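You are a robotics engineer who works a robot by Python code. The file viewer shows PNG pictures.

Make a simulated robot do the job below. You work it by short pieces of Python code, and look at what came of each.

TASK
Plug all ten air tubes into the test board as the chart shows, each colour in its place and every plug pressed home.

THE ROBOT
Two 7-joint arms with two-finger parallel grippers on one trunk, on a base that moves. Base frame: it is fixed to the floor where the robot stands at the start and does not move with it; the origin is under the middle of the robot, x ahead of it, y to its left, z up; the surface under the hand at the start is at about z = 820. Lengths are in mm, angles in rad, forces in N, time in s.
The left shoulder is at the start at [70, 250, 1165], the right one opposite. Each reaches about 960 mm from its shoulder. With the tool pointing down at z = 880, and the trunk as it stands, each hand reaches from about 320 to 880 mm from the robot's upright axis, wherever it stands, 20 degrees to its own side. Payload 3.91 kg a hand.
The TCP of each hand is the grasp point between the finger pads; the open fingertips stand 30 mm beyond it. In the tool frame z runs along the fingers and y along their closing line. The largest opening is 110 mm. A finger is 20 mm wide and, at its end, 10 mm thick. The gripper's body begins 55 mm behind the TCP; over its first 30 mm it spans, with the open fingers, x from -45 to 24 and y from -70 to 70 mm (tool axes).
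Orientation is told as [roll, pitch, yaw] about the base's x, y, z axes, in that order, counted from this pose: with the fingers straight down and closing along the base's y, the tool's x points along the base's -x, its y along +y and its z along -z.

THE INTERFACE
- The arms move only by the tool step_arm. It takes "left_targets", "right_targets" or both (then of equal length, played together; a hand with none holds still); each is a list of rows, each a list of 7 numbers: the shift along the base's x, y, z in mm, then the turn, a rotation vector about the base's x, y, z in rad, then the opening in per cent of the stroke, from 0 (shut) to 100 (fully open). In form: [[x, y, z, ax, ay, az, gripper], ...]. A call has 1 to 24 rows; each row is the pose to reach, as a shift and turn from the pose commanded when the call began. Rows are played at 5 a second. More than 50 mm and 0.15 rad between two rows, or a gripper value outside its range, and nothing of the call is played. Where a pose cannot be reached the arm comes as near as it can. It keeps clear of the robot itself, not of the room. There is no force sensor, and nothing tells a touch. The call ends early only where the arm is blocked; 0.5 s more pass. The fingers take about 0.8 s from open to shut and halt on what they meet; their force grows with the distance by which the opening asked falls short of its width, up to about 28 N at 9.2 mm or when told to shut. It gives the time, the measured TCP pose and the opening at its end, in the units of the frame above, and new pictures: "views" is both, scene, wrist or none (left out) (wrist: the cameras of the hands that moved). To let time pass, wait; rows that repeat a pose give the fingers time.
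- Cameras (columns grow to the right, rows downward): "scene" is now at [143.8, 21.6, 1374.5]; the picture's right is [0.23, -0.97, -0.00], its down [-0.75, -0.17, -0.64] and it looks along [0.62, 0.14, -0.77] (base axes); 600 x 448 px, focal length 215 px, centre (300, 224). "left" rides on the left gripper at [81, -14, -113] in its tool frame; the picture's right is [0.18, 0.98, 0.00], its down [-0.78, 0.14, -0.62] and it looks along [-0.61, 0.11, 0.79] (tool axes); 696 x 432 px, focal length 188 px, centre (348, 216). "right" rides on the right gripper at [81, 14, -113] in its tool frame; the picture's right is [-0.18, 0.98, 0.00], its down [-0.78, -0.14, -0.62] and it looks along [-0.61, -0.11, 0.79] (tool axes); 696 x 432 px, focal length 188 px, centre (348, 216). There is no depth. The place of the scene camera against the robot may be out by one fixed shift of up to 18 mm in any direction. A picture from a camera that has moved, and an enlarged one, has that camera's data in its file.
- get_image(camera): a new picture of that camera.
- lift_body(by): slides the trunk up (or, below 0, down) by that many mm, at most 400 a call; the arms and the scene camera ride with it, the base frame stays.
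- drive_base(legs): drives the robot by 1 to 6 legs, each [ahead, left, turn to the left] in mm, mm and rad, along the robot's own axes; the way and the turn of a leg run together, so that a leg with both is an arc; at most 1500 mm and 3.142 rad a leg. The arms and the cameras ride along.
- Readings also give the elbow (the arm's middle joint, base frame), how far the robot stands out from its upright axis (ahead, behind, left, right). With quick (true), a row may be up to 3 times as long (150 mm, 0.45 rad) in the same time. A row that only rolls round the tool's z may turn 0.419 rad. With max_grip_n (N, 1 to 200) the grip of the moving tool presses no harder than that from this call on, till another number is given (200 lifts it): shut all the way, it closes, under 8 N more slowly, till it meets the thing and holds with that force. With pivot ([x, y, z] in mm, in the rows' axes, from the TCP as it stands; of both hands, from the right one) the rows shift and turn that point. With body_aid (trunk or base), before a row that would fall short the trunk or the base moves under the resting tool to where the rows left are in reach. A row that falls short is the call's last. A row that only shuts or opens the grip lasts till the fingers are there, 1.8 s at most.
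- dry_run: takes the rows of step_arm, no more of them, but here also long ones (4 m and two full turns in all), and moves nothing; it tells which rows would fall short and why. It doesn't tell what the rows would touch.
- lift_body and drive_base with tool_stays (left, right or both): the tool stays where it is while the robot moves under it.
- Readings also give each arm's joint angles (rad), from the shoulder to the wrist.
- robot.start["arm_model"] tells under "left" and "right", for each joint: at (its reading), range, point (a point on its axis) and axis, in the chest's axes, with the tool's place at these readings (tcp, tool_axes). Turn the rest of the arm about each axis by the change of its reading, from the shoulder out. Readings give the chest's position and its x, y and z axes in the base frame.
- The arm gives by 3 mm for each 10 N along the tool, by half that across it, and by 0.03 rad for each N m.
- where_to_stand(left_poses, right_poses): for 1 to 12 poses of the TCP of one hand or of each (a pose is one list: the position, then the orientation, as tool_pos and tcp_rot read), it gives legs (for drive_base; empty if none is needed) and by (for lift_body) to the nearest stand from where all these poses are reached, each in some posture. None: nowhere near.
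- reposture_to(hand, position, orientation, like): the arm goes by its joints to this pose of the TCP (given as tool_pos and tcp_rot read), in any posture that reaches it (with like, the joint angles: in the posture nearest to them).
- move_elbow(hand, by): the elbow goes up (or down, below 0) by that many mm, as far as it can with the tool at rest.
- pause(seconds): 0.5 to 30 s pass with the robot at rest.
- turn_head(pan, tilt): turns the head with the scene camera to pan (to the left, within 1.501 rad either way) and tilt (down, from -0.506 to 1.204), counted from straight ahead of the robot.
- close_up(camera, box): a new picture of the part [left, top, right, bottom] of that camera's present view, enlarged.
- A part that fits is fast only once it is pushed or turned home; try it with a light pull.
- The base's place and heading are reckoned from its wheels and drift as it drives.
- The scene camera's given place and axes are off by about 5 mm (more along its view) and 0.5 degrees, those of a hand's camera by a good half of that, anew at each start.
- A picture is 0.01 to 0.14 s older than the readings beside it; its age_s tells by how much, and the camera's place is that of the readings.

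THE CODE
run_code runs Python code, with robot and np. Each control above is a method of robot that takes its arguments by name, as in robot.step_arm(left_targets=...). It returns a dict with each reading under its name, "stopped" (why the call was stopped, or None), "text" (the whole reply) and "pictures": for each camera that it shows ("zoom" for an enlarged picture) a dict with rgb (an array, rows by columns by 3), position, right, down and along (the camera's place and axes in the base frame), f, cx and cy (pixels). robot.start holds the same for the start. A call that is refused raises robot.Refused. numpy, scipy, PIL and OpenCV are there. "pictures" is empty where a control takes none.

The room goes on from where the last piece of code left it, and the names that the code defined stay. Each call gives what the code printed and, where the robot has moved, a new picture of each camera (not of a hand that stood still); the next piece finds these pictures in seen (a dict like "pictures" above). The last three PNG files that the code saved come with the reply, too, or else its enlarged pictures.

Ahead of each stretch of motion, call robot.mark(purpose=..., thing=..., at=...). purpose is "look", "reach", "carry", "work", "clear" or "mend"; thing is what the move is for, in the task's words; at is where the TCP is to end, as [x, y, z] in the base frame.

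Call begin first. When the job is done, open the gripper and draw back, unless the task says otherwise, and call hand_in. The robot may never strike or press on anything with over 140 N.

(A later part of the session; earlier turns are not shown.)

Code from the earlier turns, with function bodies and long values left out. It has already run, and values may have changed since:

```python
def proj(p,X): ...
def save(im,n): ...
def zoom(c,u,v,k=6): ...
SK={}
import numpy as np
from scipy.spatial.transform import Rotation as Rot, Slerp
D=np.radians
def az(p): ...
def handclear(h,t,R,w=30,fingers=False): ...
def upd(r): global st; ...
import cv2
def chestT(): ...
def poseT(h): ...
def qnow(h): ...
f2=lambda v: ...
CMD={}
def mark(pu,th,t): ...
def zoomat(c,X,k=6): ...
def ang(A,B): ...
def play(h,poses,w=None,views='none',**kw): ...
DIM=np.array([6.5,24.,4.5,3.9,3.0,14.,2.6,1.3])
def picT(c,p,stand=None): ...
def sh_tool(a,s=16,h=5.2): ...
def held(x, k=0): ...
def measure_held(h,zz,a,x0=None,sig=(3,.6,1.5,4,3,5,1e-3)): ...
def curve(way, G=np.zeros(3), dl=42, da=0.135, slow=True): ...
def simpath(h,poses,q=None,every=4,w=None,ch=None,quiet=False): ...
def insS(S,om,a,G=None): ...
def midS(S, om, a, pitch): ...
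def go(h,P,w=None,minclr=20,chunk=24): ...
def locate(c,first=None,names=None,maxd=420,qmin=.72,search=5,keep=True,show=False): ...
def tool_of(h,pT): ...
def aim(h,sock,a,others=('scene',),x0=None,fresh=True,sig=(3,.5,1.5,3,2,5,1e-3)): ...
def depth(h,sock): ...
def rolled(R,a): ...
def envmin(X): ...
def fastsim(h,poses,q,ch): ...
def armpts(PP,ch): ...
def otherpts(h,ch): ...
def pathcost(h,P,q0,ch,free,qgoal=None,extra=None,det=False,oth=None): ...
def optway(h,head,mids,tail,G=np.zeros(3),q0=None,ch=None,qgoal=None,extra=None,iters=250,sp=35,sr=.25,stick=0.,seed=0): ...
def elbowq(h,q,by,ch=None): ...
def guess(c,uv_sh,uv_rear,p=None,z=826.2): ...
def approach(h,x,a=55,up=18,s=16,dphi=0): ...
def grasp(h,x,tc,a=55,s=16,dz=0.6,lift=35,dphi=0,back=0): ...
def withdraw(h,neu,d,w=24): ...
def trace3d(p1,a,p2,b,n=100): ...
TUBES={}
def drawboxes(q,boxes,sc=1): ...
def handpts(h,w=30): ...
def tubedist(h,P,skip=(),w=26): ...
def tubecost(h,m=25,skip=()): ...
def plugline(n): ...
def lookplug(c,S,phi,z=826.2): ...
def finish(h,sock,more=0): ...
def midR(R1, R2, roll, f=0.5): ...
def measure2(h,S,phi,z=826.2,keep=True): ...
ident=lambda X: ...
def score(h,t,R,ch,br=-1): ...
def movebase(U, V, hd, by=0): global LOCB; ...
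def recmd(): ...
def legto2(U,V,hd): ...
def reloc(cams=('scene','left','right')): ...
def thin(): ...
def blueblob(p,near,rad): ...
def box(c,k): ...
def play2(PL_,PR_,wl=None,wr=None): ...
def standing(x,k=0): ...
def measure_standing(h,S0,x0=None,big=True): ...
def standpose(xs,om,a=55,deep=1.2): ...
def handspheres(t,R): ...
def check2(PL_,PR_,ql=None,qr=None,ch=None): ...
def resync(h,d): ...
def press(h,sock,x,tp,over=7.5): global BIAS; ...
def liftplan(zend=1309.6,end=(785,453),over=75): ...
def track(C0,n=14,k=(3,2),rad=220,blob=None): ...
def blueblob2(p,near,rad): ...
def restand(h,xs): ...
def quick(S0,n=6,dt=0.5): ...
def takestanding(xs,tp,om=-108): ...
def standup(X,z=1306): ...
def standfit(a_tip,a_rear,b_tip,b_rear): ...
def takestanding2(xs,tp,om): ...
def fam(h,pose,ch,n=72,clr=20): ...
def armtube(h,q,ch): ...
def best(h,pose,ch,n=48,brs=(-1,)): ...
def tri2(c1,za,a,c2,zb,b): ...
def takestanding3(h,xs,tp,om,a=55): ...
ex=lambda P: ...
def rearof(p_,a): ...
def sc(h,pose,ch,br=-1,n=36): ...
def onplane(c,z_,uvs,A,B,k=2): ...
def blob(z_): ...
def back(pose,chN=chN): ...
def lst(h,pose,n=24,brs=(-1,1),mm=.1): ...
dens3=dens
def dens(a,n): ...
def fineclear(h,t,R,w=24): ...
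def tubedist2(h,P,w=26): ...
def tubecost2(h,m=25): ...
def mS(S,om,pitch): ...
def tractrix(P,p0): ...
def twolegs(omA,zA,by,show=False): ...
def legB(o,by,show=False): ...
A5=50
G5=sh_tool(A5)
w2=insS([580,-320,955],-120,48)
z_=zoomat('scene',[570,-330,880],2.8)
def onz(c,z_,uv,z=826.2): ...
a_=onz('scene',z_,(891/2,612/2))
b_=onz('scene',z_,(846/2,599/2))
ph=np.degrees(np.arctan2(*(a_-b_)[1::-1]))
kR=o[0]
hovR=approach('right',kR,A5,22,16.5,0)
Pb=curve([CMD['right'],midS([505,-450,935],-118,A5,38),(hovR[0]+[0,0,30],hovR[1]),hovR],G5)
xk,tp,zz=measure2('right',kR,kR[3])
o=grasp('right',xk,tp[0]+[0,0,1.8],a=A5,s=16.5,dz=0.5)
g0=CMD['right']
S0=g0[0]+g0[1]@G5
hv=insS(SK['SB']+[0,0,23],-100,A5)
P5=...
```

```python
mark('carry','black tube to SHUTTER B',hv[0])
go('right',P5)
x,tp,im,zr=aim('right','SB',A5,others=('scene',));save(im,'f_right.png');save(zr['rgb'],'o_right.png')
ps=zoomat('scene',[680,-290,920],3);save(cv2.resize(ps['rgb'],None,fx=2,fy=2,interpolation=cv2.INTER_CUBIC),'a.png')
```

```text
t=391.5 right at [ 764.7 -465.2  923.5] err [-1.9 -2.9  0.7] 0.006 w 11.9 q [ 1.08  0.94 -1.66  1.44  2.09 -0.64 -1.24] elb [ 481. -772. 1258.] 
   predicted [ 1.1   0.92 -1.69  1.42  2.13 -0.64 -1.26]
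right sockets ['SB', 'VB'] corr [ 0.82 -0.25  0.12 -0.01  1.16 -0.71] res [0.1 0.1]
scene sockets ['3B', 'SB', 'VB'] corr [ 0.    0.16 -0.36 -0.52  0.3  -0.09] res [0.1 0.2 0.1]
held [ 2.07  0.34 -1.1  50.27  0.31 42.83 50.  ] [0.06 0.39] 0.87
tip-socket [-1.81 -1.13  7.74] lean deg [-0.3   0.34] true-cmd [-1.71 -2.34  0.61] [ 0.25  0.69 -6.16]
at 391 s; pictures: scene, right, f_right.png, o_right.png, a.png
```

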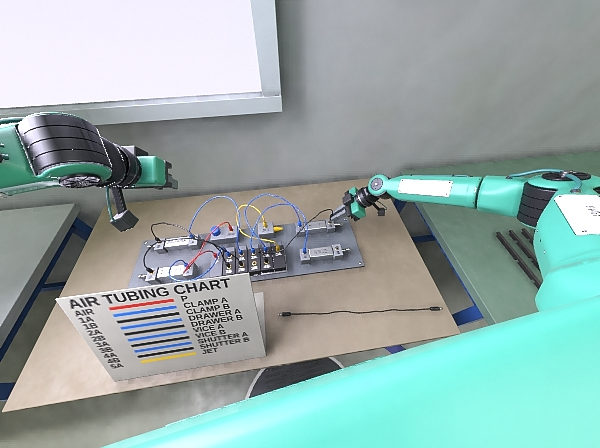

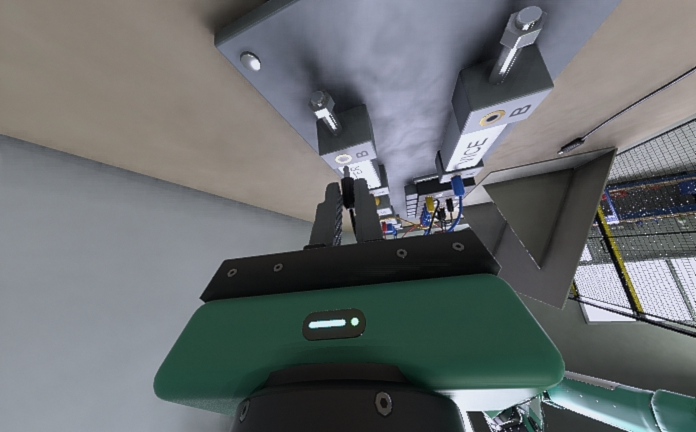

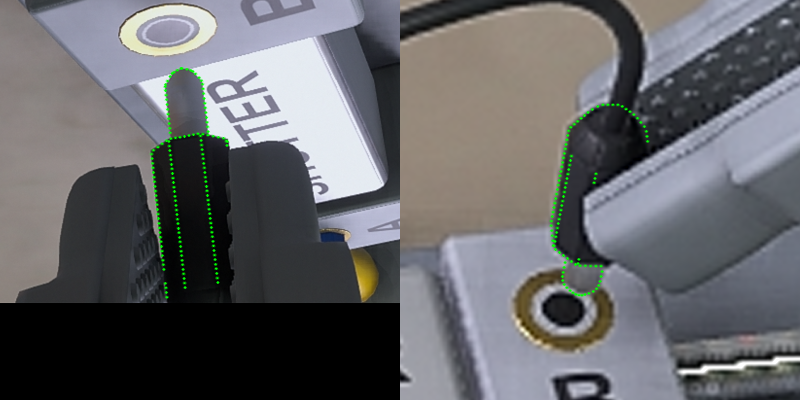

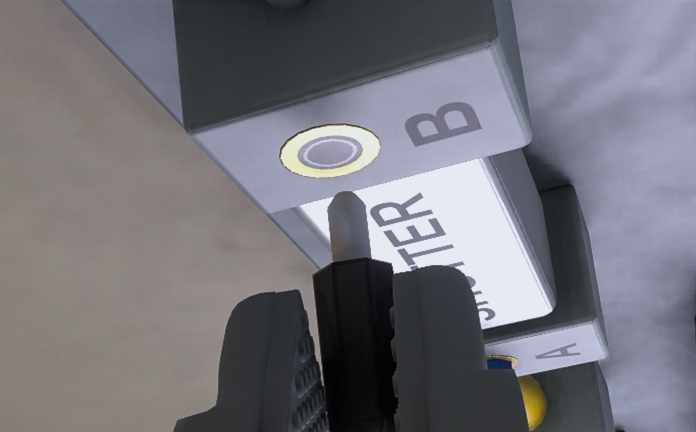

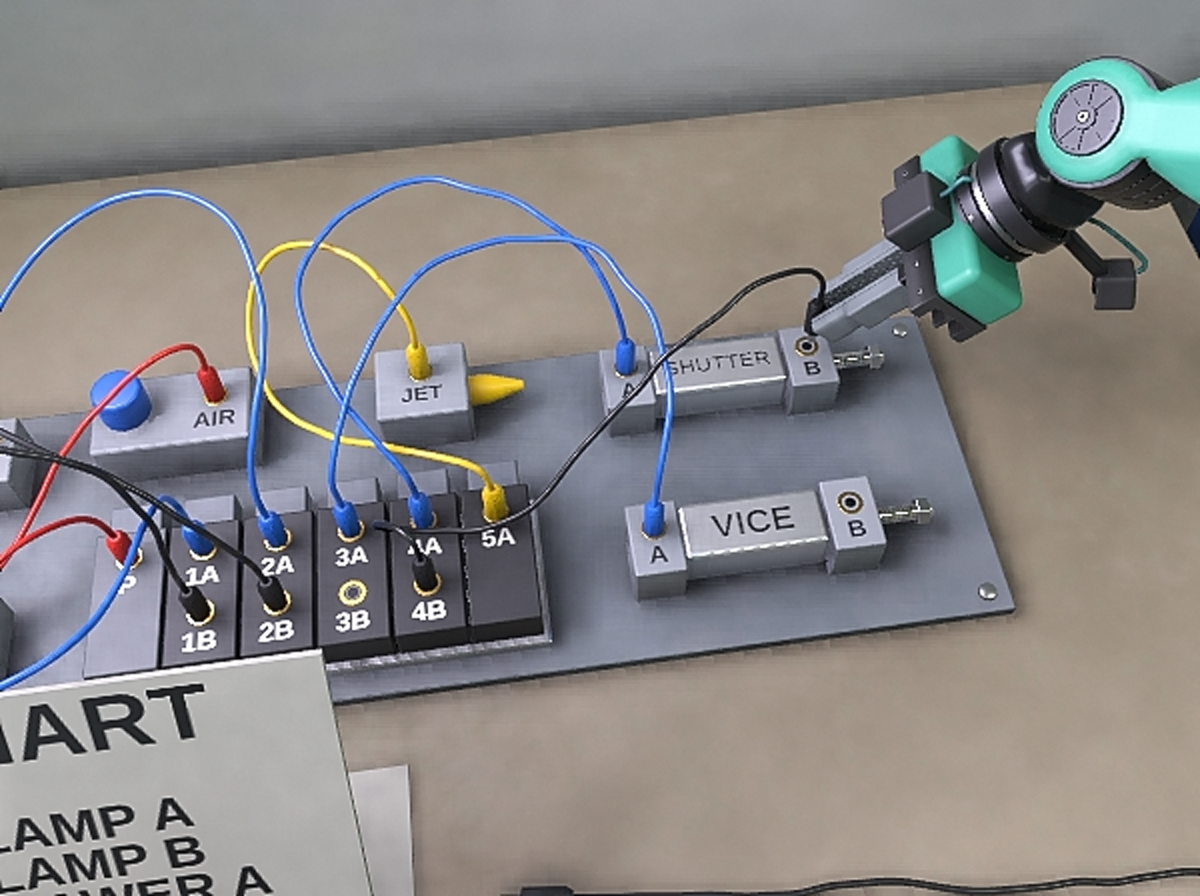

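```python
mark('work','press black plug into SHUTTER B',CMD['right'][0]-[0,0,22])
neu=press('right','SB',x,tp,9.5)
z_=zoomat('scene',SK['4B']+[0,0,20],6);save(cv2.resize(z_['rgb'][100:350,150:480],None,fx=3,fy=3,interpolation=cv2.INTER_CUBIC),'a.png')
```

```text
t=393.2 right at [ 766.8 -462.7  901.2] err [-1.5 -1.7  9.3] 0.014 w 11.9 q [ 1.05  0.91 -1.66  1.38  2.15 -0.62 -1.32] elb [ 482. -761. 1242.] 
right sockets ['VB'] corr [ 0.43 -0.16 -0.42  0.27  0.66  0.03] res [0.]
  shoulder-socket (by hand pose) [ 0.25  0.5  -0.99] true-cmd [-1.5  -2.24  8.84]
t=393.9 right at [ 767.1 -462.2  901.5] err [-1.2 -1.3 -0.4] 0.008 w 11.9 q [ 1.06  0.91 -1.68  1.4   2.12 -0.62 -1.28] elb [ 484. -765. 1245.] 
right sockets ['VB'] corr [-0.25 -0.36  0.07  0.27 -0.26 -0.33] res [0.]
  shoulder-socket (by hand pose) [-0.31  1.1  -1.56] true-cmd [-1.84 -1.11 -1.38]
pull moved it -0.56
at 394 s; pictures: scene, right, g.png, a.png
```

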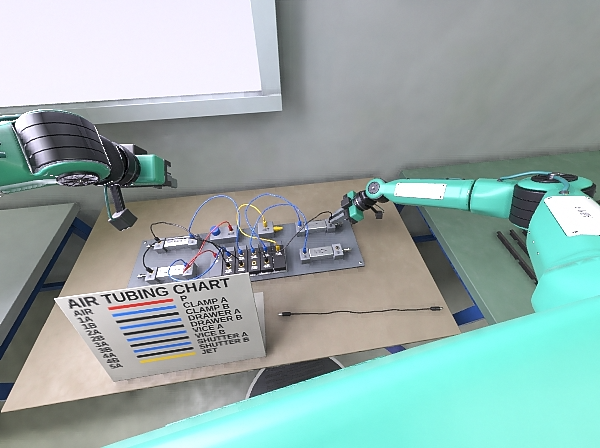

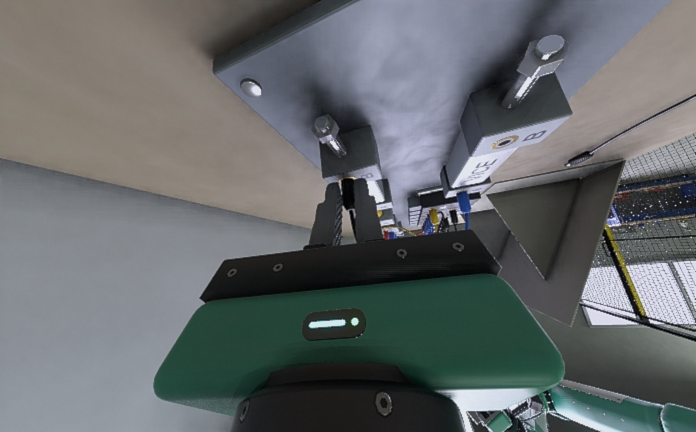

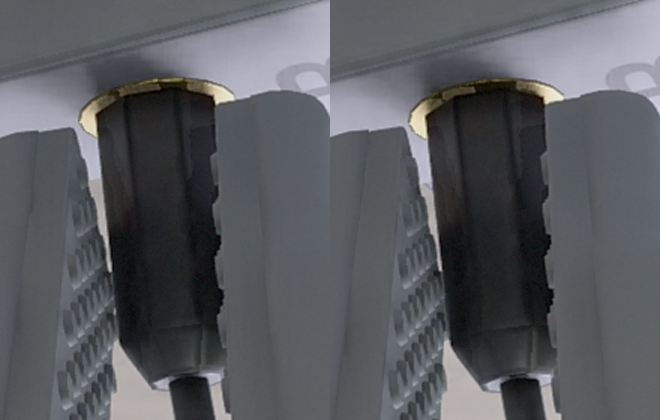

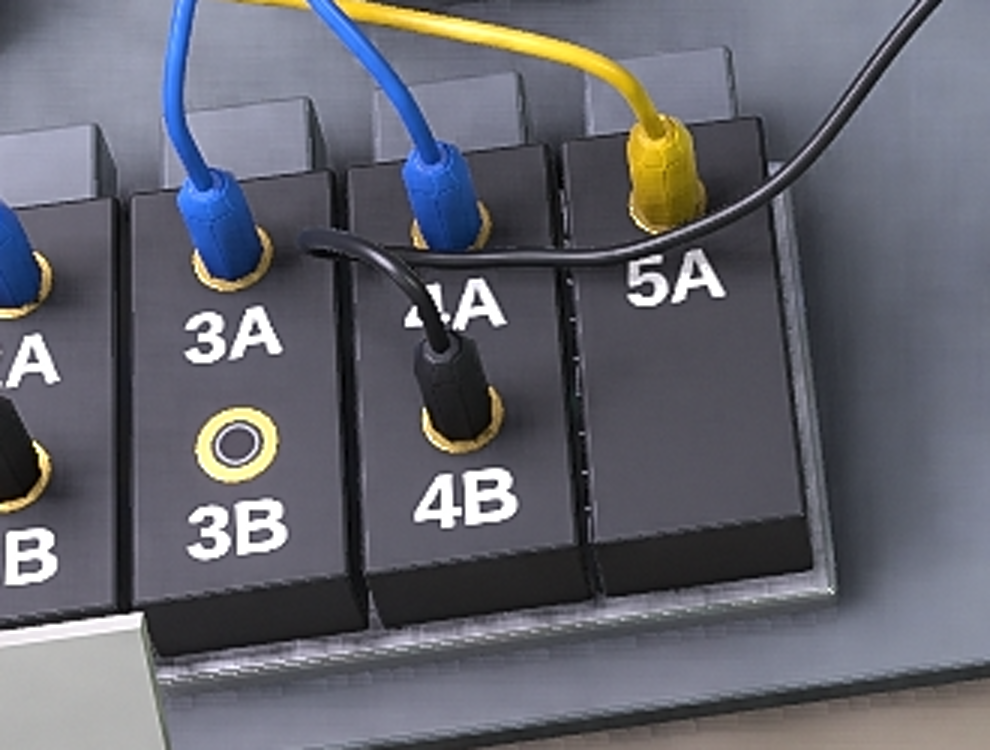

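```python
TUBES['k1']=np.vstack([dens3(np.array([(635,-180,870),(635,-180,895),(638,-172,915),(648,-157,918),(655,-152,900),(657,-165,882),(655,-210,880),(660,-255,895),(690,-330,935),(730,-400,965),(762,-438,945),(771,-442,900),(771,-442,870)],float),8)[0]])
for a_ in (55,50,45):
  for om in (-120,-130,-140):
    g=insS(SK['3B'],om,a_);print(a_,om,tubedist2('right',[g],w=13).round(0),tubedist2('right',[g],w=22).round(0),handclear('right',*g),best('right',g,chestT()))
kL=lookplug('scene',(459,-217),83.6)[0]
t,R=neu;hovR=approach('right',kL,50,22);upR=(hovR[0]+[0,-30,55],hovR[1]);print(handclear('right',*approach('right',kL,50,0)))
Rw=Slerp([0,1],Rot.from_matrix([R,rolled(hovR[1],10)]))(.35).as_matrix();print(ang(R,hovR[1]))
w_=(np.array([640,-520,985.])-Rw@G5,Rw)
Pw=curve([(t,R),(t+[-8,-40,45],R),w_],G5);pathcost('right',Pw,qnow('right'),chestT(),(t,Pw[-1][0]),det=True);qa=fastsim('right',Pw,qnow('right'),chestT())[0][-1]
for by in (0,-60,-100):
    q_=elbowq('right',qa,by) if by else qa;P3=curve([w_,upR,hovR],G5);print(by,end=' ');pathcost('right',P3,q_,chestT(),(P3[0][0],P3[-1][0]),det=True)
```

```text
55 -120 [2.] [-2.] (57.4, 'body:chart') br-1 sw[-180,172] sw82 mg0.55 clr62 tube106 q[ 1.21  0.37 -2.02  1.75  0.51 -0.67  1.01]
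55 -130 [6.] [2.] (51.2, 'body:chart') br-1 sw[-180,172] sw82 mg0.52 clr41 tube119 q[ 1.21  0.33 -2.04  1.77  0.41 -0.8   1.27]
55 -140 [10.] [6.] (42.4, 'body:chart') -
50 -120 [2.] [-2.] (59.3, 'body:chart') br-1 sw[-180,172] sw82 mg0.54 clr71 tube99 q[ 1.18  0.39 -2.03  1.76  0.33 -0.62  1.13]
50 -130 [7.] [2.] (50.8, 'body:chart') br-1 sw[-180,172] sw82 mg0.51 clr48 tube115 q[ 1.19  0.35 -2.06  1.78  0.24 -0.78  1.38]
50 -140 [11.] [7.] (42.6, 'body:chart') br-1 sw[-180,172] sw90 mg0.60 clr24 tube129 q[ 1.11  0.34 -1.97  1.78  0.22 -0.96  1.45]
45 -120 [2.] [-2.] (52.3, 'body:valve') br-1 sw[-180,172] sw90 mg0.66 clr80 tube93 q[ 1.06  0.45 -1.91  1.76  0.21 -0.6   1.09]
45 -130 [7.] [3.] (51.2, 'body:chart') br-1 sw[-180,172] sw82 mg0.49 clr56 tube112 q[ 1.17  0.36 -2.07  1.78  0.07 -0.76  1.5 ]
45 -140 [12.] [8.] (42.6, 'body:chart') br-1 sw[-180,172] sw90 mg0.58 clr30 tube128 q[ 1.08  0.35 -1.99  1.79  0.06 -0.95  1.54]
scene sockets ['3B', 'VB'] corr [ 0.04  0.09 -0.28 -0.64  0.27 -0.  ] res [0.1 0.1]
scene plug [ 459.53 -216.39  826.2    83.53   -0.01   25.17] [0.16]
(29.5, 'body:table')
3.1009455419815732
rows 12 cost 3.61 margin 0.57(j4) arm 165 hand 7 self 300 other 999 step 0.13 min|q6| 0.57 err 0.003 qend [ 0.98  1.41 -1.55  1.94  2.07 -0.57 -2.3 ] elbow [ 337. -869. 1329.]
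0 rows 20 cost 7.71 margin 0.15(j7) arm 114 hand 23 self 117 other 999 step 0.19 min|q6| 0.26 err 0.003 qend [ 0.63  0.79 -1.7   2.01  0.33 -0.36 -2.85] elbow [ 427. -735. 1134.]
-60 rows 20 cost 56.32 margin -0.54(j7) arm 114 hand 23 self 117 other 999 step 0.10 min|q6| 0.48 err 0.003 qend [ 0.18  0.74 -1.14  2.01  0.76 -0.56 -3.54] elbow [ 315. -733. 1072.]
-100 rows 20 cost 80.17 margin -0.70(j7) arm 114 hand 23 self 117 other 999 step 0.10 min|q6| 0.62 err 0.003 qend [ 0.04  0.68 -0.97  2.01  0.82 -0.65 -3.7 ] elbow [ 277. -720. 1054.]
at 394 s; pictures: 1563_zoom.png, 1565_zoom.png, 1566_zoom.png
```

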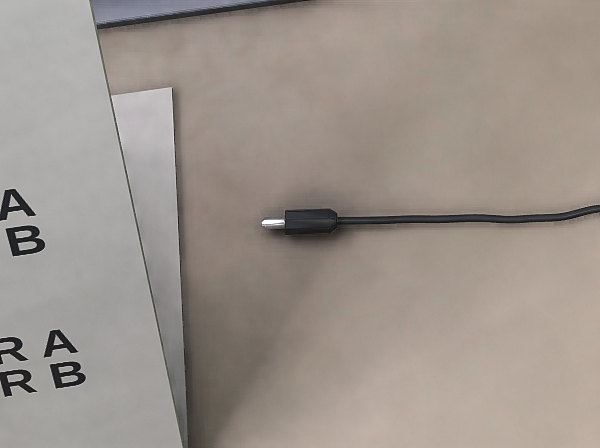

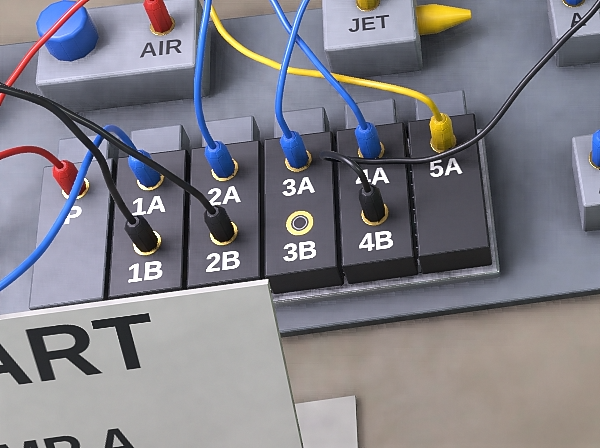

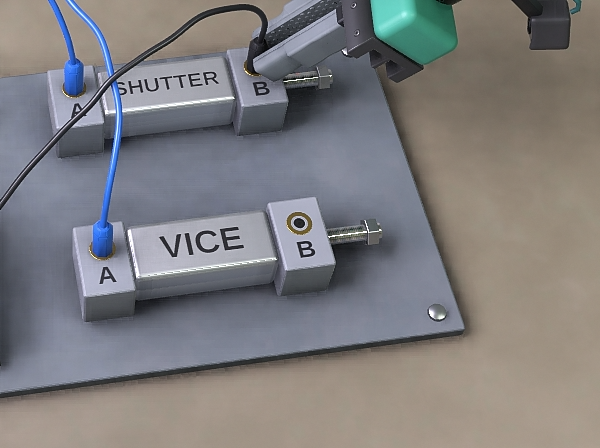

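```python
out=[]
for om,pit in ((-150,68),(-170,58),(-190,48)):
  w_=midS([630,-490,960],om,50,pit);Pw=curve([(t,R),(t+[-8,-40,45],R),w_],G5);c0=pathcost('right',Pw,qnow('right'),chestT(),(t,Pw[-1][0]));qa=fastsim('right',Pw,qnow('right'),chestT())[0][-1]
  for by in (0,-50,-90):
    q_=elbowq('right',qa,by) if by else qa;P3=curve([w_,upR,hovR],G5);print(om,by,round(c0,1),len(Pw),end=' ');pathcost('right',P3,q_,chestT(),(P3[0][0],P3[-1][0]),det=True)
```

```text
-150 0 3.8 11 rows 21 cost 15.97 margin -0.14(j7) arm 114 hand 23 self 117 other 999 step 0.17 min|q6| 0.42 err 0.002 qend [ 0.46  0.79 -1.49  2.01  0.55 -0.42  3.13] elbow [ 387. -740. 1111.]
-150 -50 3.8 11 rows 21 cost 8.14 margin 0.08(j7) arm 114 hand 23 self 117 other 999 step 0.15 min|q6| 0.49 err 0.002 qend [ 0.3   0.77 -1.29  2.01  0.69 -0.49  2.89] elbow [ 347. -739. 1089.]
-150 -90 3.8 11 rows 21 cost 6.24 margin 0.25(j4) arm 114 hand 23 self 117 other 999 step 0.12 min|q6| 0.63 err 0.003 qend [ 0.08  0.7  -1.02  2.01  0.81 -0.63  2.62] elbow [ 287. -724. 1059.]
-170 0 3.8 14 rows 19 cost 18.35 margin -0.18(j7) arm 114 hand 23 self 117 other 999 step 0.18 min|q6| 0.41 err 0.002 qend [ 0.49  0.79 -1.53  2.01  0.52 -0.41  3.17] elbow [ 394. -740. 1115.]
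-170 -50 3.8 14 rows 19 cost 10.34 margin -0.00(j7) arm 114 hand 23 self 117 other 999 step 0.16 min|q6| 0.46 err 0.003 qend [ 0.37  0.78 -1.38  2.01  0.64 -0.46  2.98] elbow [ 365. -740. 1098.]
-170 -90 3.8 14 rows 19 cost 6.16 margin 0.20(j7) arm 114 hand 23 self 117 other 999 step 0.13 min|q6| 0.55 err 0.003 qend [ 0.2   0.74 -1.17  2.01  0.75 -0.55  2.77] elbow [ 322. -734. 1076.]
-190 0 3.9 16 rows 16 cost 21.52 margin -0.24(j7) arm 114 hand 23 self 117 other 999 step 0.20 min|q6| 0.39 err 0.001 qend [ 0.53  0.79 -1.58  2.01  0.48 -0.39  3.24] elbow [ 403. -739. 1120.]
-190 -50 3.9 16 rows 16 cost 12.78 margin -0.08(j7) arm 114 hand 23 self 117 other 999 step 0.18 min|q6| 0.43 err 0.001 qend [ 0.42  0.79 -1.45  2.01  0.59 -0.43  3.07] elbow [ 378. -741. 1105.]
-190 -90 3.9 16 rows 16 cost 7.20 margin 0.10(j7) arm 114 hand 23 self 117 other 999 step 0.15 min|q6| 0.50 err 0.001 qend [ 0.28  0.76 -1.27  2.01  0.7  -0.5   2.87] elbow [ 343. -738. 1086.]
at 394 s; pictures: none, as the robot has not moved
```

```python
w_=midS([630,-490,960],-150,50,68);Pw=curve([(t,R),(t+[-8,-40,45],R),w_],G5)
mark('clear','black tube in SHUTTER B',w_[0])
play('right',[(t,R),(t,R)]+Pw,[0,24]+[24]*len(Pw))
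mark('reach','black tube for 3B and VICE B',hovR[0])
r=upd(robot.move_elbow(hand='right',by=-105));print(f2(qnow('right')))
P3=curve([w_,upR,hovR],G5);pathcost('right',P3,qnow('right'),chestT(),(P3[0][0],P3[-1][0]),det=True)
w=simpath('right',P3,quiet=True)[1];assert w[2]>.15,w
go('right',P3,24)
xk,tp,zz=measure2('right',kL,kL[3])
```

```text
t=397.5 right at [ 620.9 -496.4 1000.2] err [-2.2 -2.5  1.9] 0.008 w 23.9 q [ 1.38  1.18 -1.96  2.17  0.92 -0.93  0.81] elb [ 426. -831. 1337.] 
[ 0.61  1.16 -1.06  2.17  0.89 -1.18  0.58]
rows 21 cost 6.22 margin 0.26(j4) arm 114 hand 23 self 116 other 999 step 0.12 min|q6| 0.70 err 0.003 qend [-0.02  0.64 -0.89  2.    0.84 -0.7   2.51] elbow [ 256. -711. 1045.]
t=404.1 right at [ 454.3 -251.1  871.1] err [-1.6 -2.4  1.2] 0.009 w 23.9 q [-0.04  0.64 -0.87  2.02  0.84 -0.71  2.51] elb [ 250. -713. 1046.] 
   predicted [-0.02  0.63 -0.89  2.    0.84 -0.7   2.51]
right sockets ['3B'] corr [-0.51  0.02  0.51 -0.51 -0.96 -0.48] res [0.]
plug [ 459.45 -216.33  826.2    83.34   -0.07   18.26] [0.08] 0.54 free z 827.1 true-cmd [-2.4 -2.2  0.4]
at 404 s; pictures: scene, right, fit.png
```

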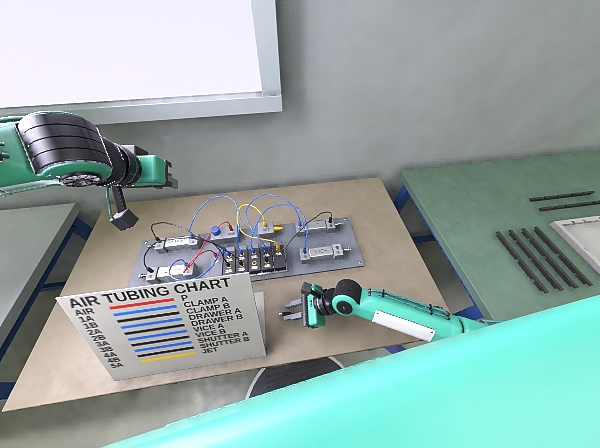

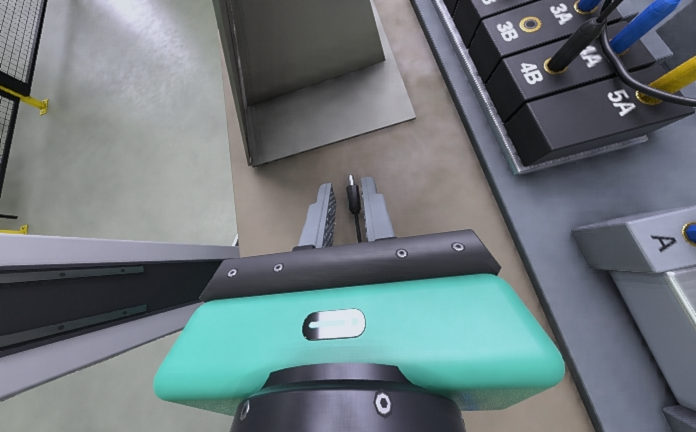

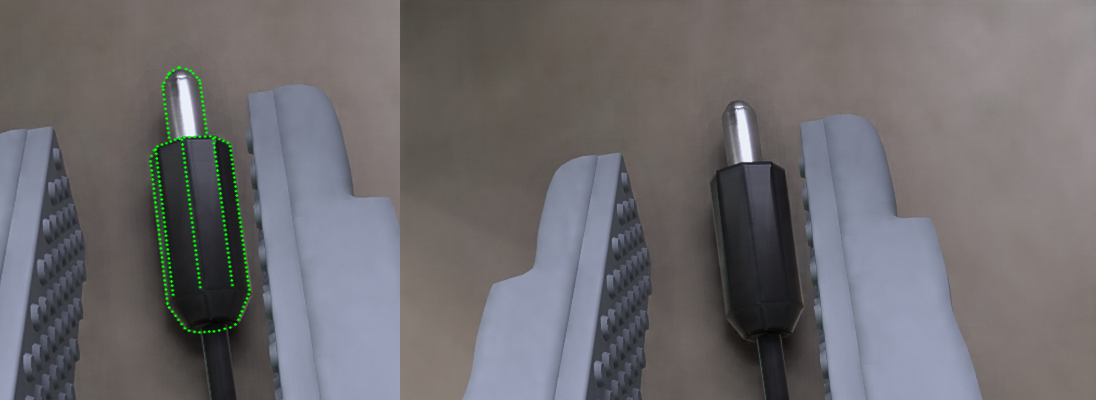

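```python
o=grasp('right',xk,tp[0],a=50,s=17,dz=0.5)
g0=CMD['right'];S0=g0[0]+g0[1]@G5
hv=insS(SK['3B']+[0,0,24],229,50);res=[]
for sd in (0,1):
  P4=optway('right',[g0,midS(S0+[12,-10,42],84,50,3)],[midS([540,-255,930],125,50,30),midS([610,-215,970],192,50,72)],[insS(SK['3B']+[-4,-6,75],229,50),hv],G=G5,extra=tubecost2('right',m=20),iters=200,sp=12,sr=.1,stick=.1,seed=sd);res.append(P4);print(tubedist2('right',P4,w=13).round(0),simpath('right',P4+[insS(SK['3B'],229,50)],quiet=True)[1])
```

```text
t=405.6 right at [ 456.1 -250.1  849.1] err [-1.9 -2.6  0.7] 0.009 w 11.2 q [-0.03  0.63 -0.9   1.96  0.86 -0.66  2.47] elb [ 253. -706. 1043.] 
held [ 1.29 -0.06 -0.01 51.08  1.43 27.26 50.  ] [0.14] 0.38
rows 26 cost 10.61 margin 0.43(j6) arm 35 hand 6 self 122 other 185 step 0.13 min|q6| 0.72 err 0.003 qend [ 0.8   0.44 -1.54  1.82  0.31 -0.94  0.86] elbow [ 507. -610. 1122.]
  vias [array([ 535., -251.,  930.]), array([ 606., -213.,  958.])]
[132. 122. 109.  99.  92.  85.  83.  87.  81.  81.  81.  82.  92.  95.  92.  90.  88.  85.  82.  79.  74.  65.  40.  20.   5.   5.] [np.float64(34.79566765916708), 46.2, np.float64(0.4303732593600209), np.float64(0.13091334124284704)]
rows 25 cost 10.68 margin 0.37(j4) arm 35 hand 4 self 122 other 189 step 0.13 min|q6| 0.72 err 0.003 qend [ 0.79  0.44 -1.53  1.82  0.31 -0.95  0.85] elbow [ 504. -610. 1119.]
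  vias [array([ 538., -250.,  927.]), array([ 601., -212.,  963.])]
[132. 123. 114. 109. 105. 100. 100.  99.  97.  99.  98.  93.  87.  83.  79.  75.  71.  65.  57.  48.  40.  33.  20.   5.   5.] [np.float64(35.282989879315096), 44.3, np.float64(0.36821376788081217), np.float64(0.127956409990428)]
at 406 s; pictures: scene, right, 1576_zoom.png
```

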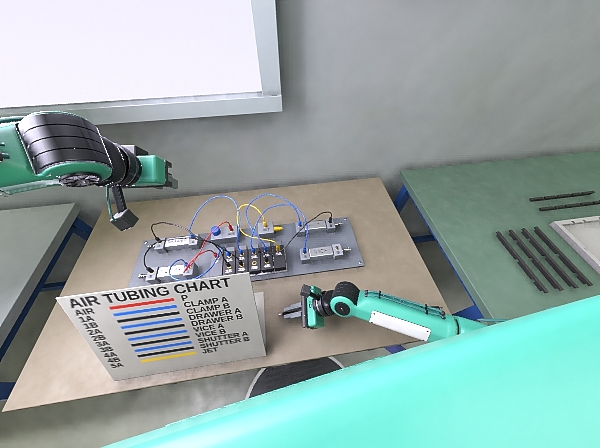

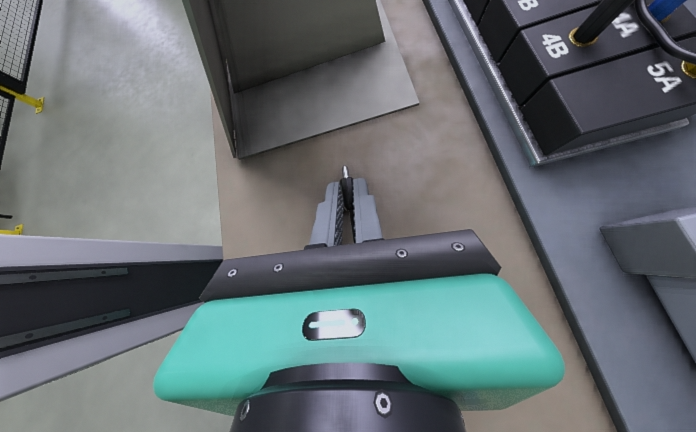

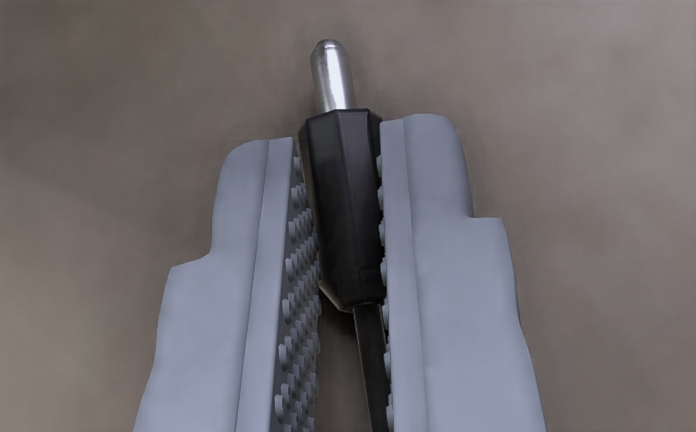

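```python
P4=res[0]
mark('carry','black tube to 3B',hv[0])
go('right',P4[:14],minclr=28)
x1,tp,im,zr=aim('right','3B',50,others=('scene',));save(im,'f_left.png')
go('right',P4[14:],minclr=28)
x,tp,im,zr=aim('right','3B',50,others=(),x0=x1,sig=(.7,.4,.4,1.5,1.5,5,1e-3));save(im,'f_right.png');save(zr['rgb'],'o_right.png')
```

```text
t=408.8 right at [ 563.6 -254.6  981.9] err [-2.2 -1.  -0.2] 0.011 w 11.4 q [ 0.78  0.53 -1.25  2.    0.99 -1.58  1.62] elb [ 496. -645. 1128.] 
   predicted [ 0.79  0.53 -1.26  1.98  1.01 -1.55  1.61]
right sockets ['3B'] corr [ 0.07 -0.69 -0.17  1.17  0.24 -0.48] res [0.1]
scene sockets ['3B', 'VB'] corr [ 0.05  0.09 -0.27 -0.63  0.29  0.  ] res [0.1 0.1]
held [ 2.46 -0.27 -2.57 46.88  0.26 21.7  50.  ] [0.09 0.37] 0.66
tip-socket [ -86.55 -108.14   65.5 ] lean deg [-40.83  14.54] true-cmd [-1.04 -1.57 -0.76] [-5.39  2.04 -6.62]
t=412.5 right at [ 619.6 -155.3  923.1] err [-1.1 -2.4  1.3] 0.009 w 11.3 q [ 0.8   0.45 -1.54  1.85  0.31 -0.96  0.87] elb [ 504. -614. 1118.] 
   predicted [ 0.8   0.44 -1.53  1.83  0.31 -0.95  0.85]
right sockets ['3B'] corr [ 0.07 -0.36 -0.11  0.43  0.07  0.03] res [0.]
held [ 2.22 -0.11 -2.06 46.17  0.73 22.4  50.  ] [0.07] 0.58
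tip-socket [-1.45 -0.26  9.1 ] lean deg [-3.42 -2.32] true-cmd [-1.92 -1.16  1.16] [ 1.27  6.18 -4.15]
at 413 s; pictures: scene, right, f_left.png, f_right.png, o_right.png
```

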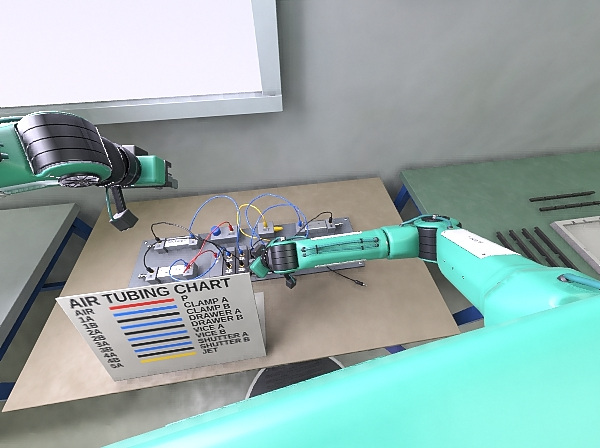

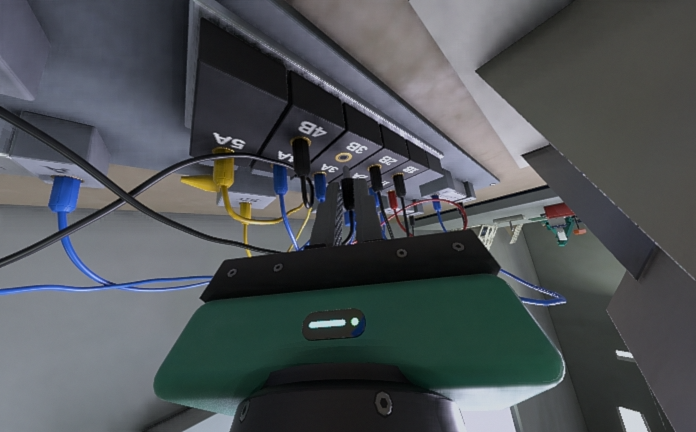

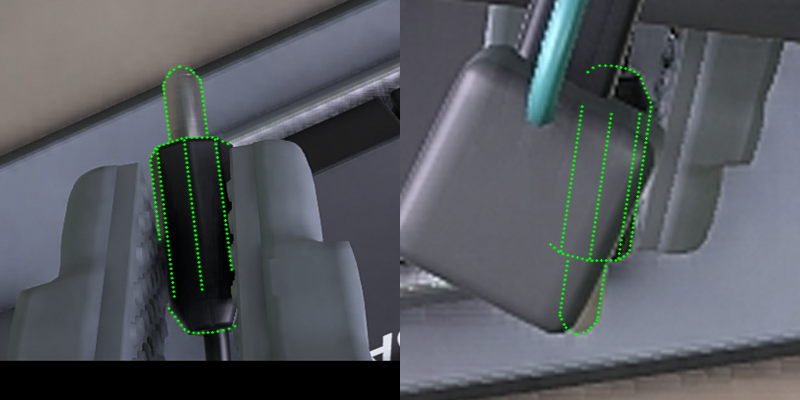

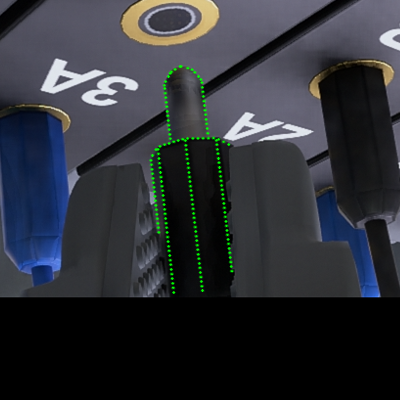

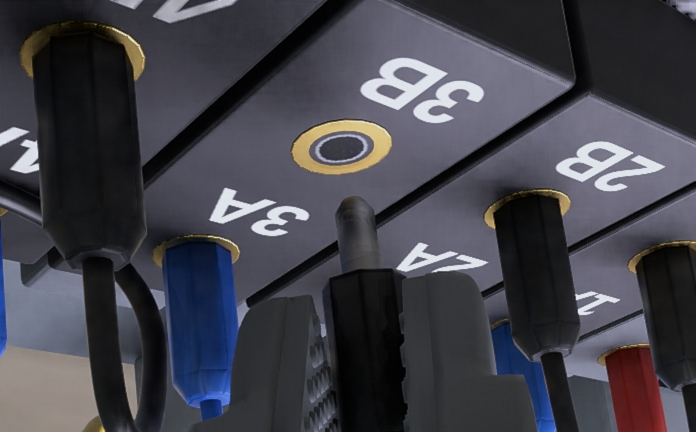

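```python
zz=zoom('right',348,195);save(zz['rgb'],'a.png');ims=[]
for x0 in ([1.3,0,0,50,0,0,50],[2.2,-.1,-2,46.5,0,0,50],[1.3,0,0,52,0,0,50]):
    xh,im=measure_held('right',zz,50,x0,sig=(3,.6,2,4,2,5,1e-3));ims.append(im)
    Sx,u_,n_,_=held(xh);print('   tip in tool',(Sx+u_*DIM[5]).round(2))
for v in (x,x1):
    Sx,u_,n_,_=held(v);print('   tip in tool',(Sx+u_*DIM[5]).round(2))
save(np.hstack(ims),'b.png')
```

```text
held [ 0.95  0.23  0.66 47.26  0.2  21.56 50.  ] [0.08] 0.55
   tip in tool [14.8  0.3 49.4]
held [ 1.    0.22  0.54 47.16  0.23 21.59 50.  ] [0.08] 0.55
   tip in tool [14.7  0.3 49.5]
held [ 0.94  0.23  0.67 47.31  0.19 21.56 50.  ] [0.08] 0.55
   tip in tool [14.7  0.3 49.4]
   tip in tool [13.7  0.1 51.9]
   tip in tool [13.3 -0.2 52.5]
at 413 s; pictures: a.png, b.png
```

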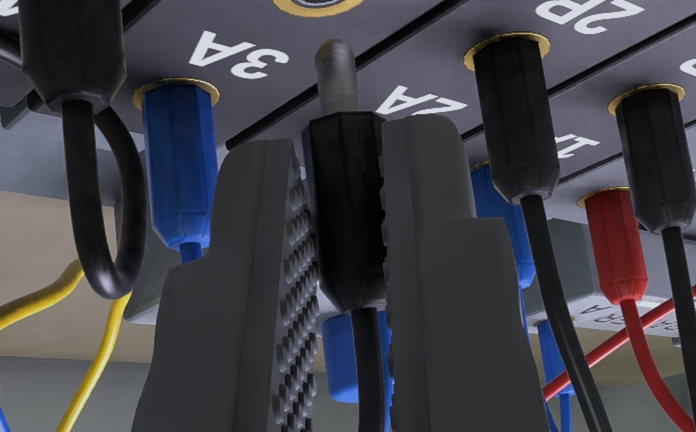

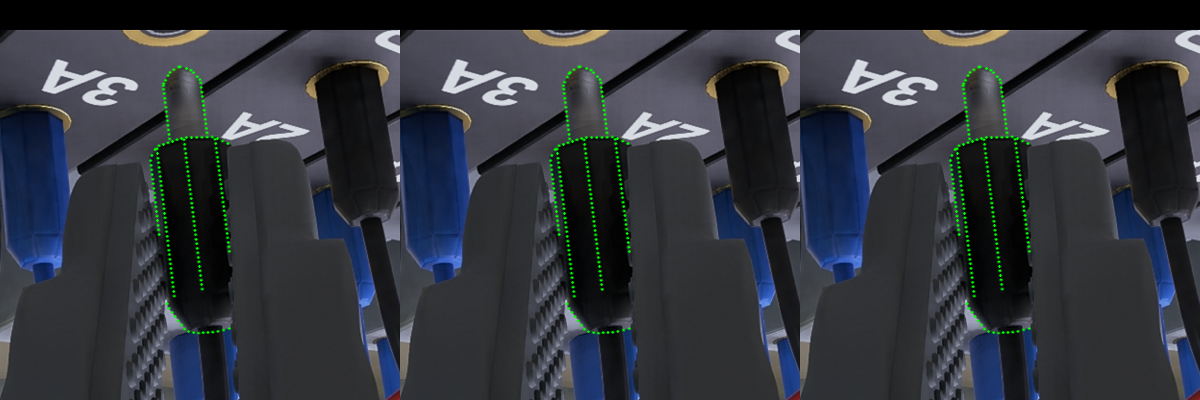

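```python
x,tp,im,zr=aim('right','3B',50,others=(),x0=[1.4,0,-0.6,49.5,0.3,0,50],sig=(2,.4,.15,.4,1.5,5,1e-3));save(im,'f_right.png')
z_=zoomat('scene',SK['3B']+[0,0,35],6);fr=locate('scene',z_,keep=False);p_=fr(z_);Sx,u_,n_,_=held(x);im=cv2.resize(z_['rgb'][124:324,170:430],None,fx=4,fy=4,interpolation=cv2.INTER_CUBIC)
for s in (13.8,0,-28,-40):
    uv=(proj(p_,tp[0]+tp[1]@(Sx+u_*s))-[170,124])*4;cv2.circle(im,tuple(uv.astype(int)),4,(0,255,0),1)
save(im,'a.png')
```

```text
right sockets ['3B'] corr [ 0.07 -0.36 -0.11  0.43  0.07  0.03] res [0.]
held [ 1.34  0.09 -0.48 48.73  0.37 22.08 50.  ] [0.08] 0.56
tip-socket [-2.17 -0.91  9.95] lean deg [-1.47 -0.64] true-cmd [-1.92 -1.16  1.16] [ 1.27  6.18 -4.15]
scene sockets [] corr [0. 0. 0. 0. 0. 0.] res
at 413 s; pictures: f_right.png, a.png
```

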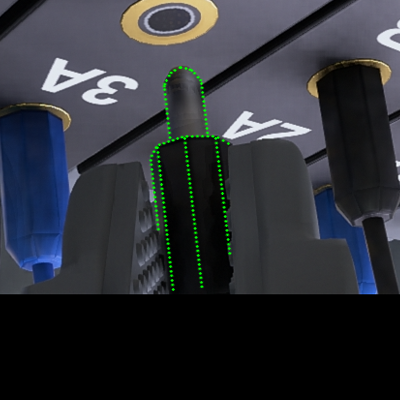

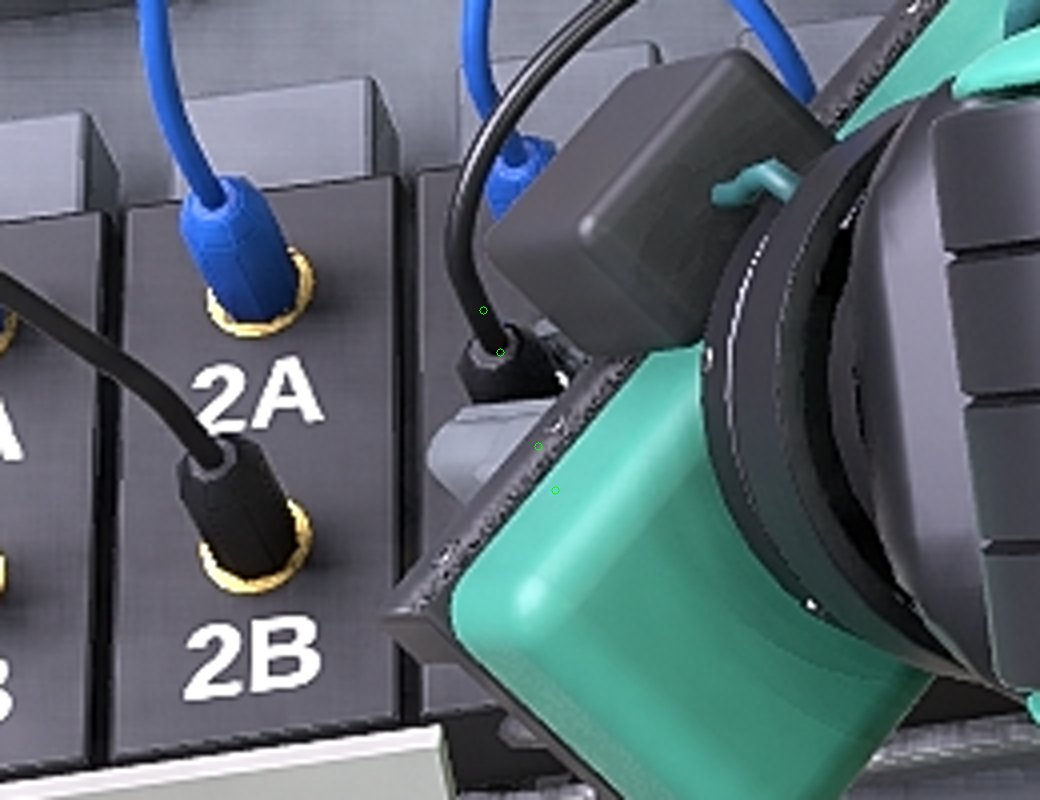

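```python
x=np.array(x);x[2]=-1.0;x[3]=48.4;x[0]=1.6
mark('work','press black plug into 3B',CMD['right'][0]-[0,0,24])
neu=press('right','3B',x,tp,10)
```

```text
t=414.4 right at [ 620.2 -153.6  893.4] err [-1.3 -0.8  5.6] 0.011 w 11.8 q [ 0.75  0.44 -1.55  1.78  0.21 -0.88  0.89] elb [ 498. -611. 1107.] 
right sockets [] corr [0. 0. 0. 0. 0. 0.] res 
  shoulder-socket (by hand pose) [ 2.39  0.16 -4.52] true-cmd [-0.11 -1.33  6.29]
t=414.9 right at [ 620.4 -153.5  893.6] err [-1.1 -0.7 -1.2] 0.005 w 11.8 q [ 0.76  0.44 -1.55  1.79  0.23 -0.89  0.88] elb [ 498. -611. 1109.] 
right sockets [] corr [0. 0. 0. 0. 0. 0.] res 
  shoulder-socket (by hand pose) [ 1.85  1.38 -4.64] true-cmd [-0.33  0.06 -0.53]
pull moved it -0.12
at 415 s; pictures: scene, right, g.png
```

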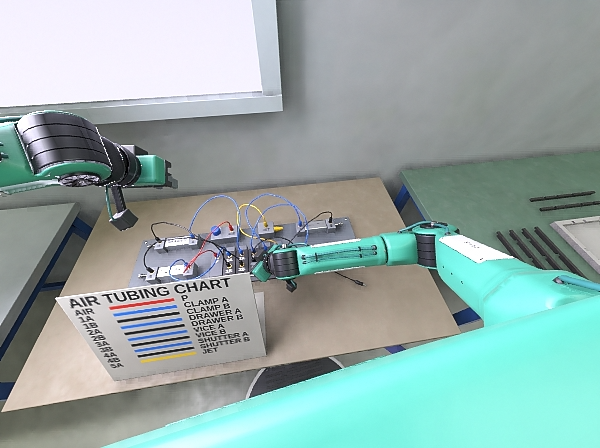

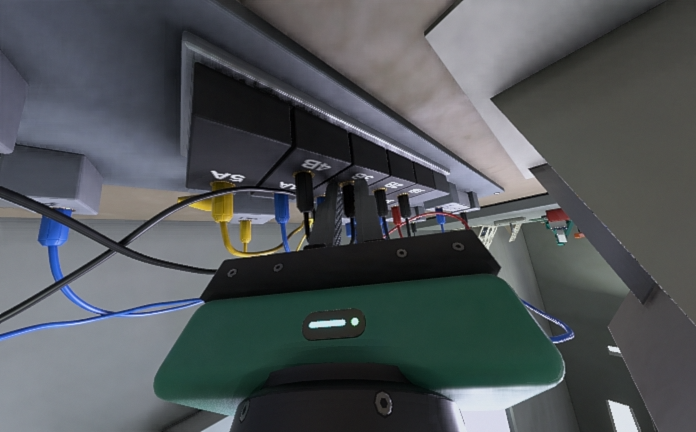

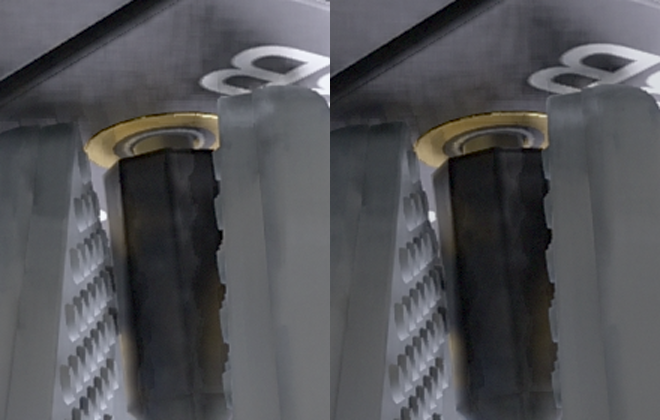

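```python
zz=zoom('right',348,195);save(zz['rgb'],'a.png')
xh,im=measure_held('right',zz,50,[-5.5,0,-1,49,0,0,50],sig=(3,.6,1,3,2,5,1e-3));save(im,'b.png')
tr,Rr=tool_of('right',picT('right',zz));print(tr-CMD['right'][0],poseT('right')[0]-CMD['right'][0])
Sx,u_,n_,_=held(xh);print('shoulder-socket',tr+Rr@Sx-SK['3B'],Rr@u_,'socket in held terms',[(Rr.T@(SK['3B']-tr)-sh_tool(50))@v for v in (np.array([np.cos(D(50)),0,np.sin(D(50))]),np.array([0,1,0]),np.array([np.sin(D(50)),0,-np.cos(D(50))]))])
z_=zoomat('scene',SK['3B']+[0,0,20],6);save(cv2.resize(z_['rgb'][124:324,170:430],None,fx=4,fy=4,interpolation=cv2.INTER_CUBIC),'l.png')
```

```text
held [ -4.51   0.32  -1.69  43.3    2.25 -19.85  50.  ] [0.13] 0.4
[-0.3  0.1 -0.5] [-1.1 -0.7 -1.2]
shoulder-socket [2.  2.  1.5] [-0.1 -0.  -1. ] socket in held terms [np.float64(-3.0961295015685053), np.float64(0.5521355790265191), np.float64(1.1487578346526846)]
at 415 s; pictures: a.png, b.png, l.png
```

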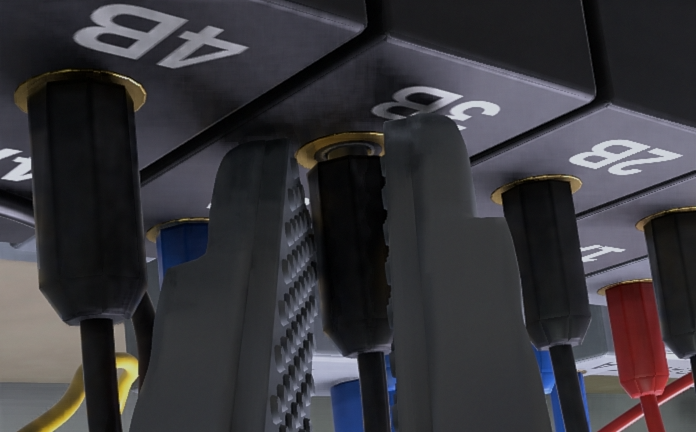

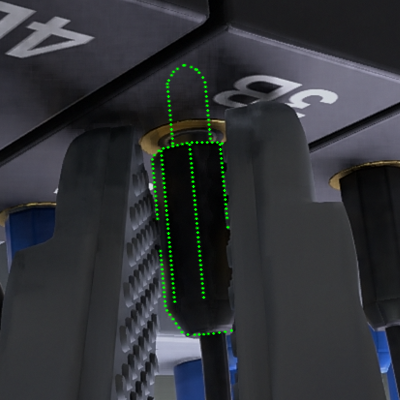

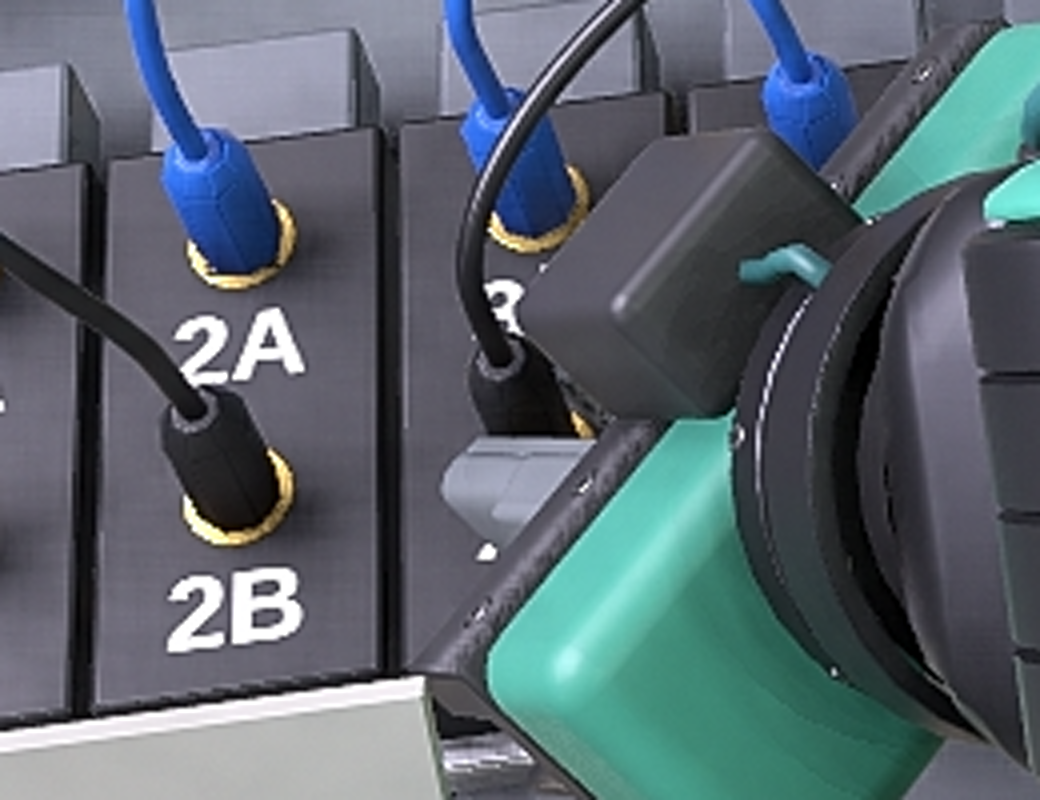

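```python
tn,Rn=neu
up_=(tn+[0,0,8.5]+az(229)*0.0+[-0.4,-0.3,0],Rn)
mark('mend','black plug in 3B: grip it anew',up_[0])
play('right',[(tn,Rn),(tn,Rn),(tn+[0,0,4],Rn),up_,up_],[0,19,19,19,19])
zz=zoom('right',348,195);save(zz['rgb'],'a.png')
tr,Rr=tool_of('right',picT('right',zz))
print('socket in held terms',f2([(Rr.T@(SK['3B']-tr)-sh_tool(50))@v for v in (np.array([np.cos(D(50)),0,np.sin(D(50))]),np.array([0,1,0]),np.array([np.sin(D(50)),0,-np.cos(D(50))]))]))
xh,im=measure_held('right',zz,50,[1.5,0,1,48.5,0,0,50],sig=(3,1.5,.5,3,2,5,1e-3));save(im,'b.png')
```

```text
t=416.3 right at [ 620.5 -154.9  902.3] err [-0.7 -1.8  0.8] 0.005 w 19.0 q [ 0.76  0.45 -1.54  1.81  0.24 -0.91  0.88] elb [ 499. -612. 1110.] 
socket in held terms [ 4.31  0.68 -1.62]
held [  2.38   1.    -0.14  45.5    0.73 -14.4   50.  ] [0.07] 0.52
at 416 s; pictures: scene, right, a.png, b.png
```

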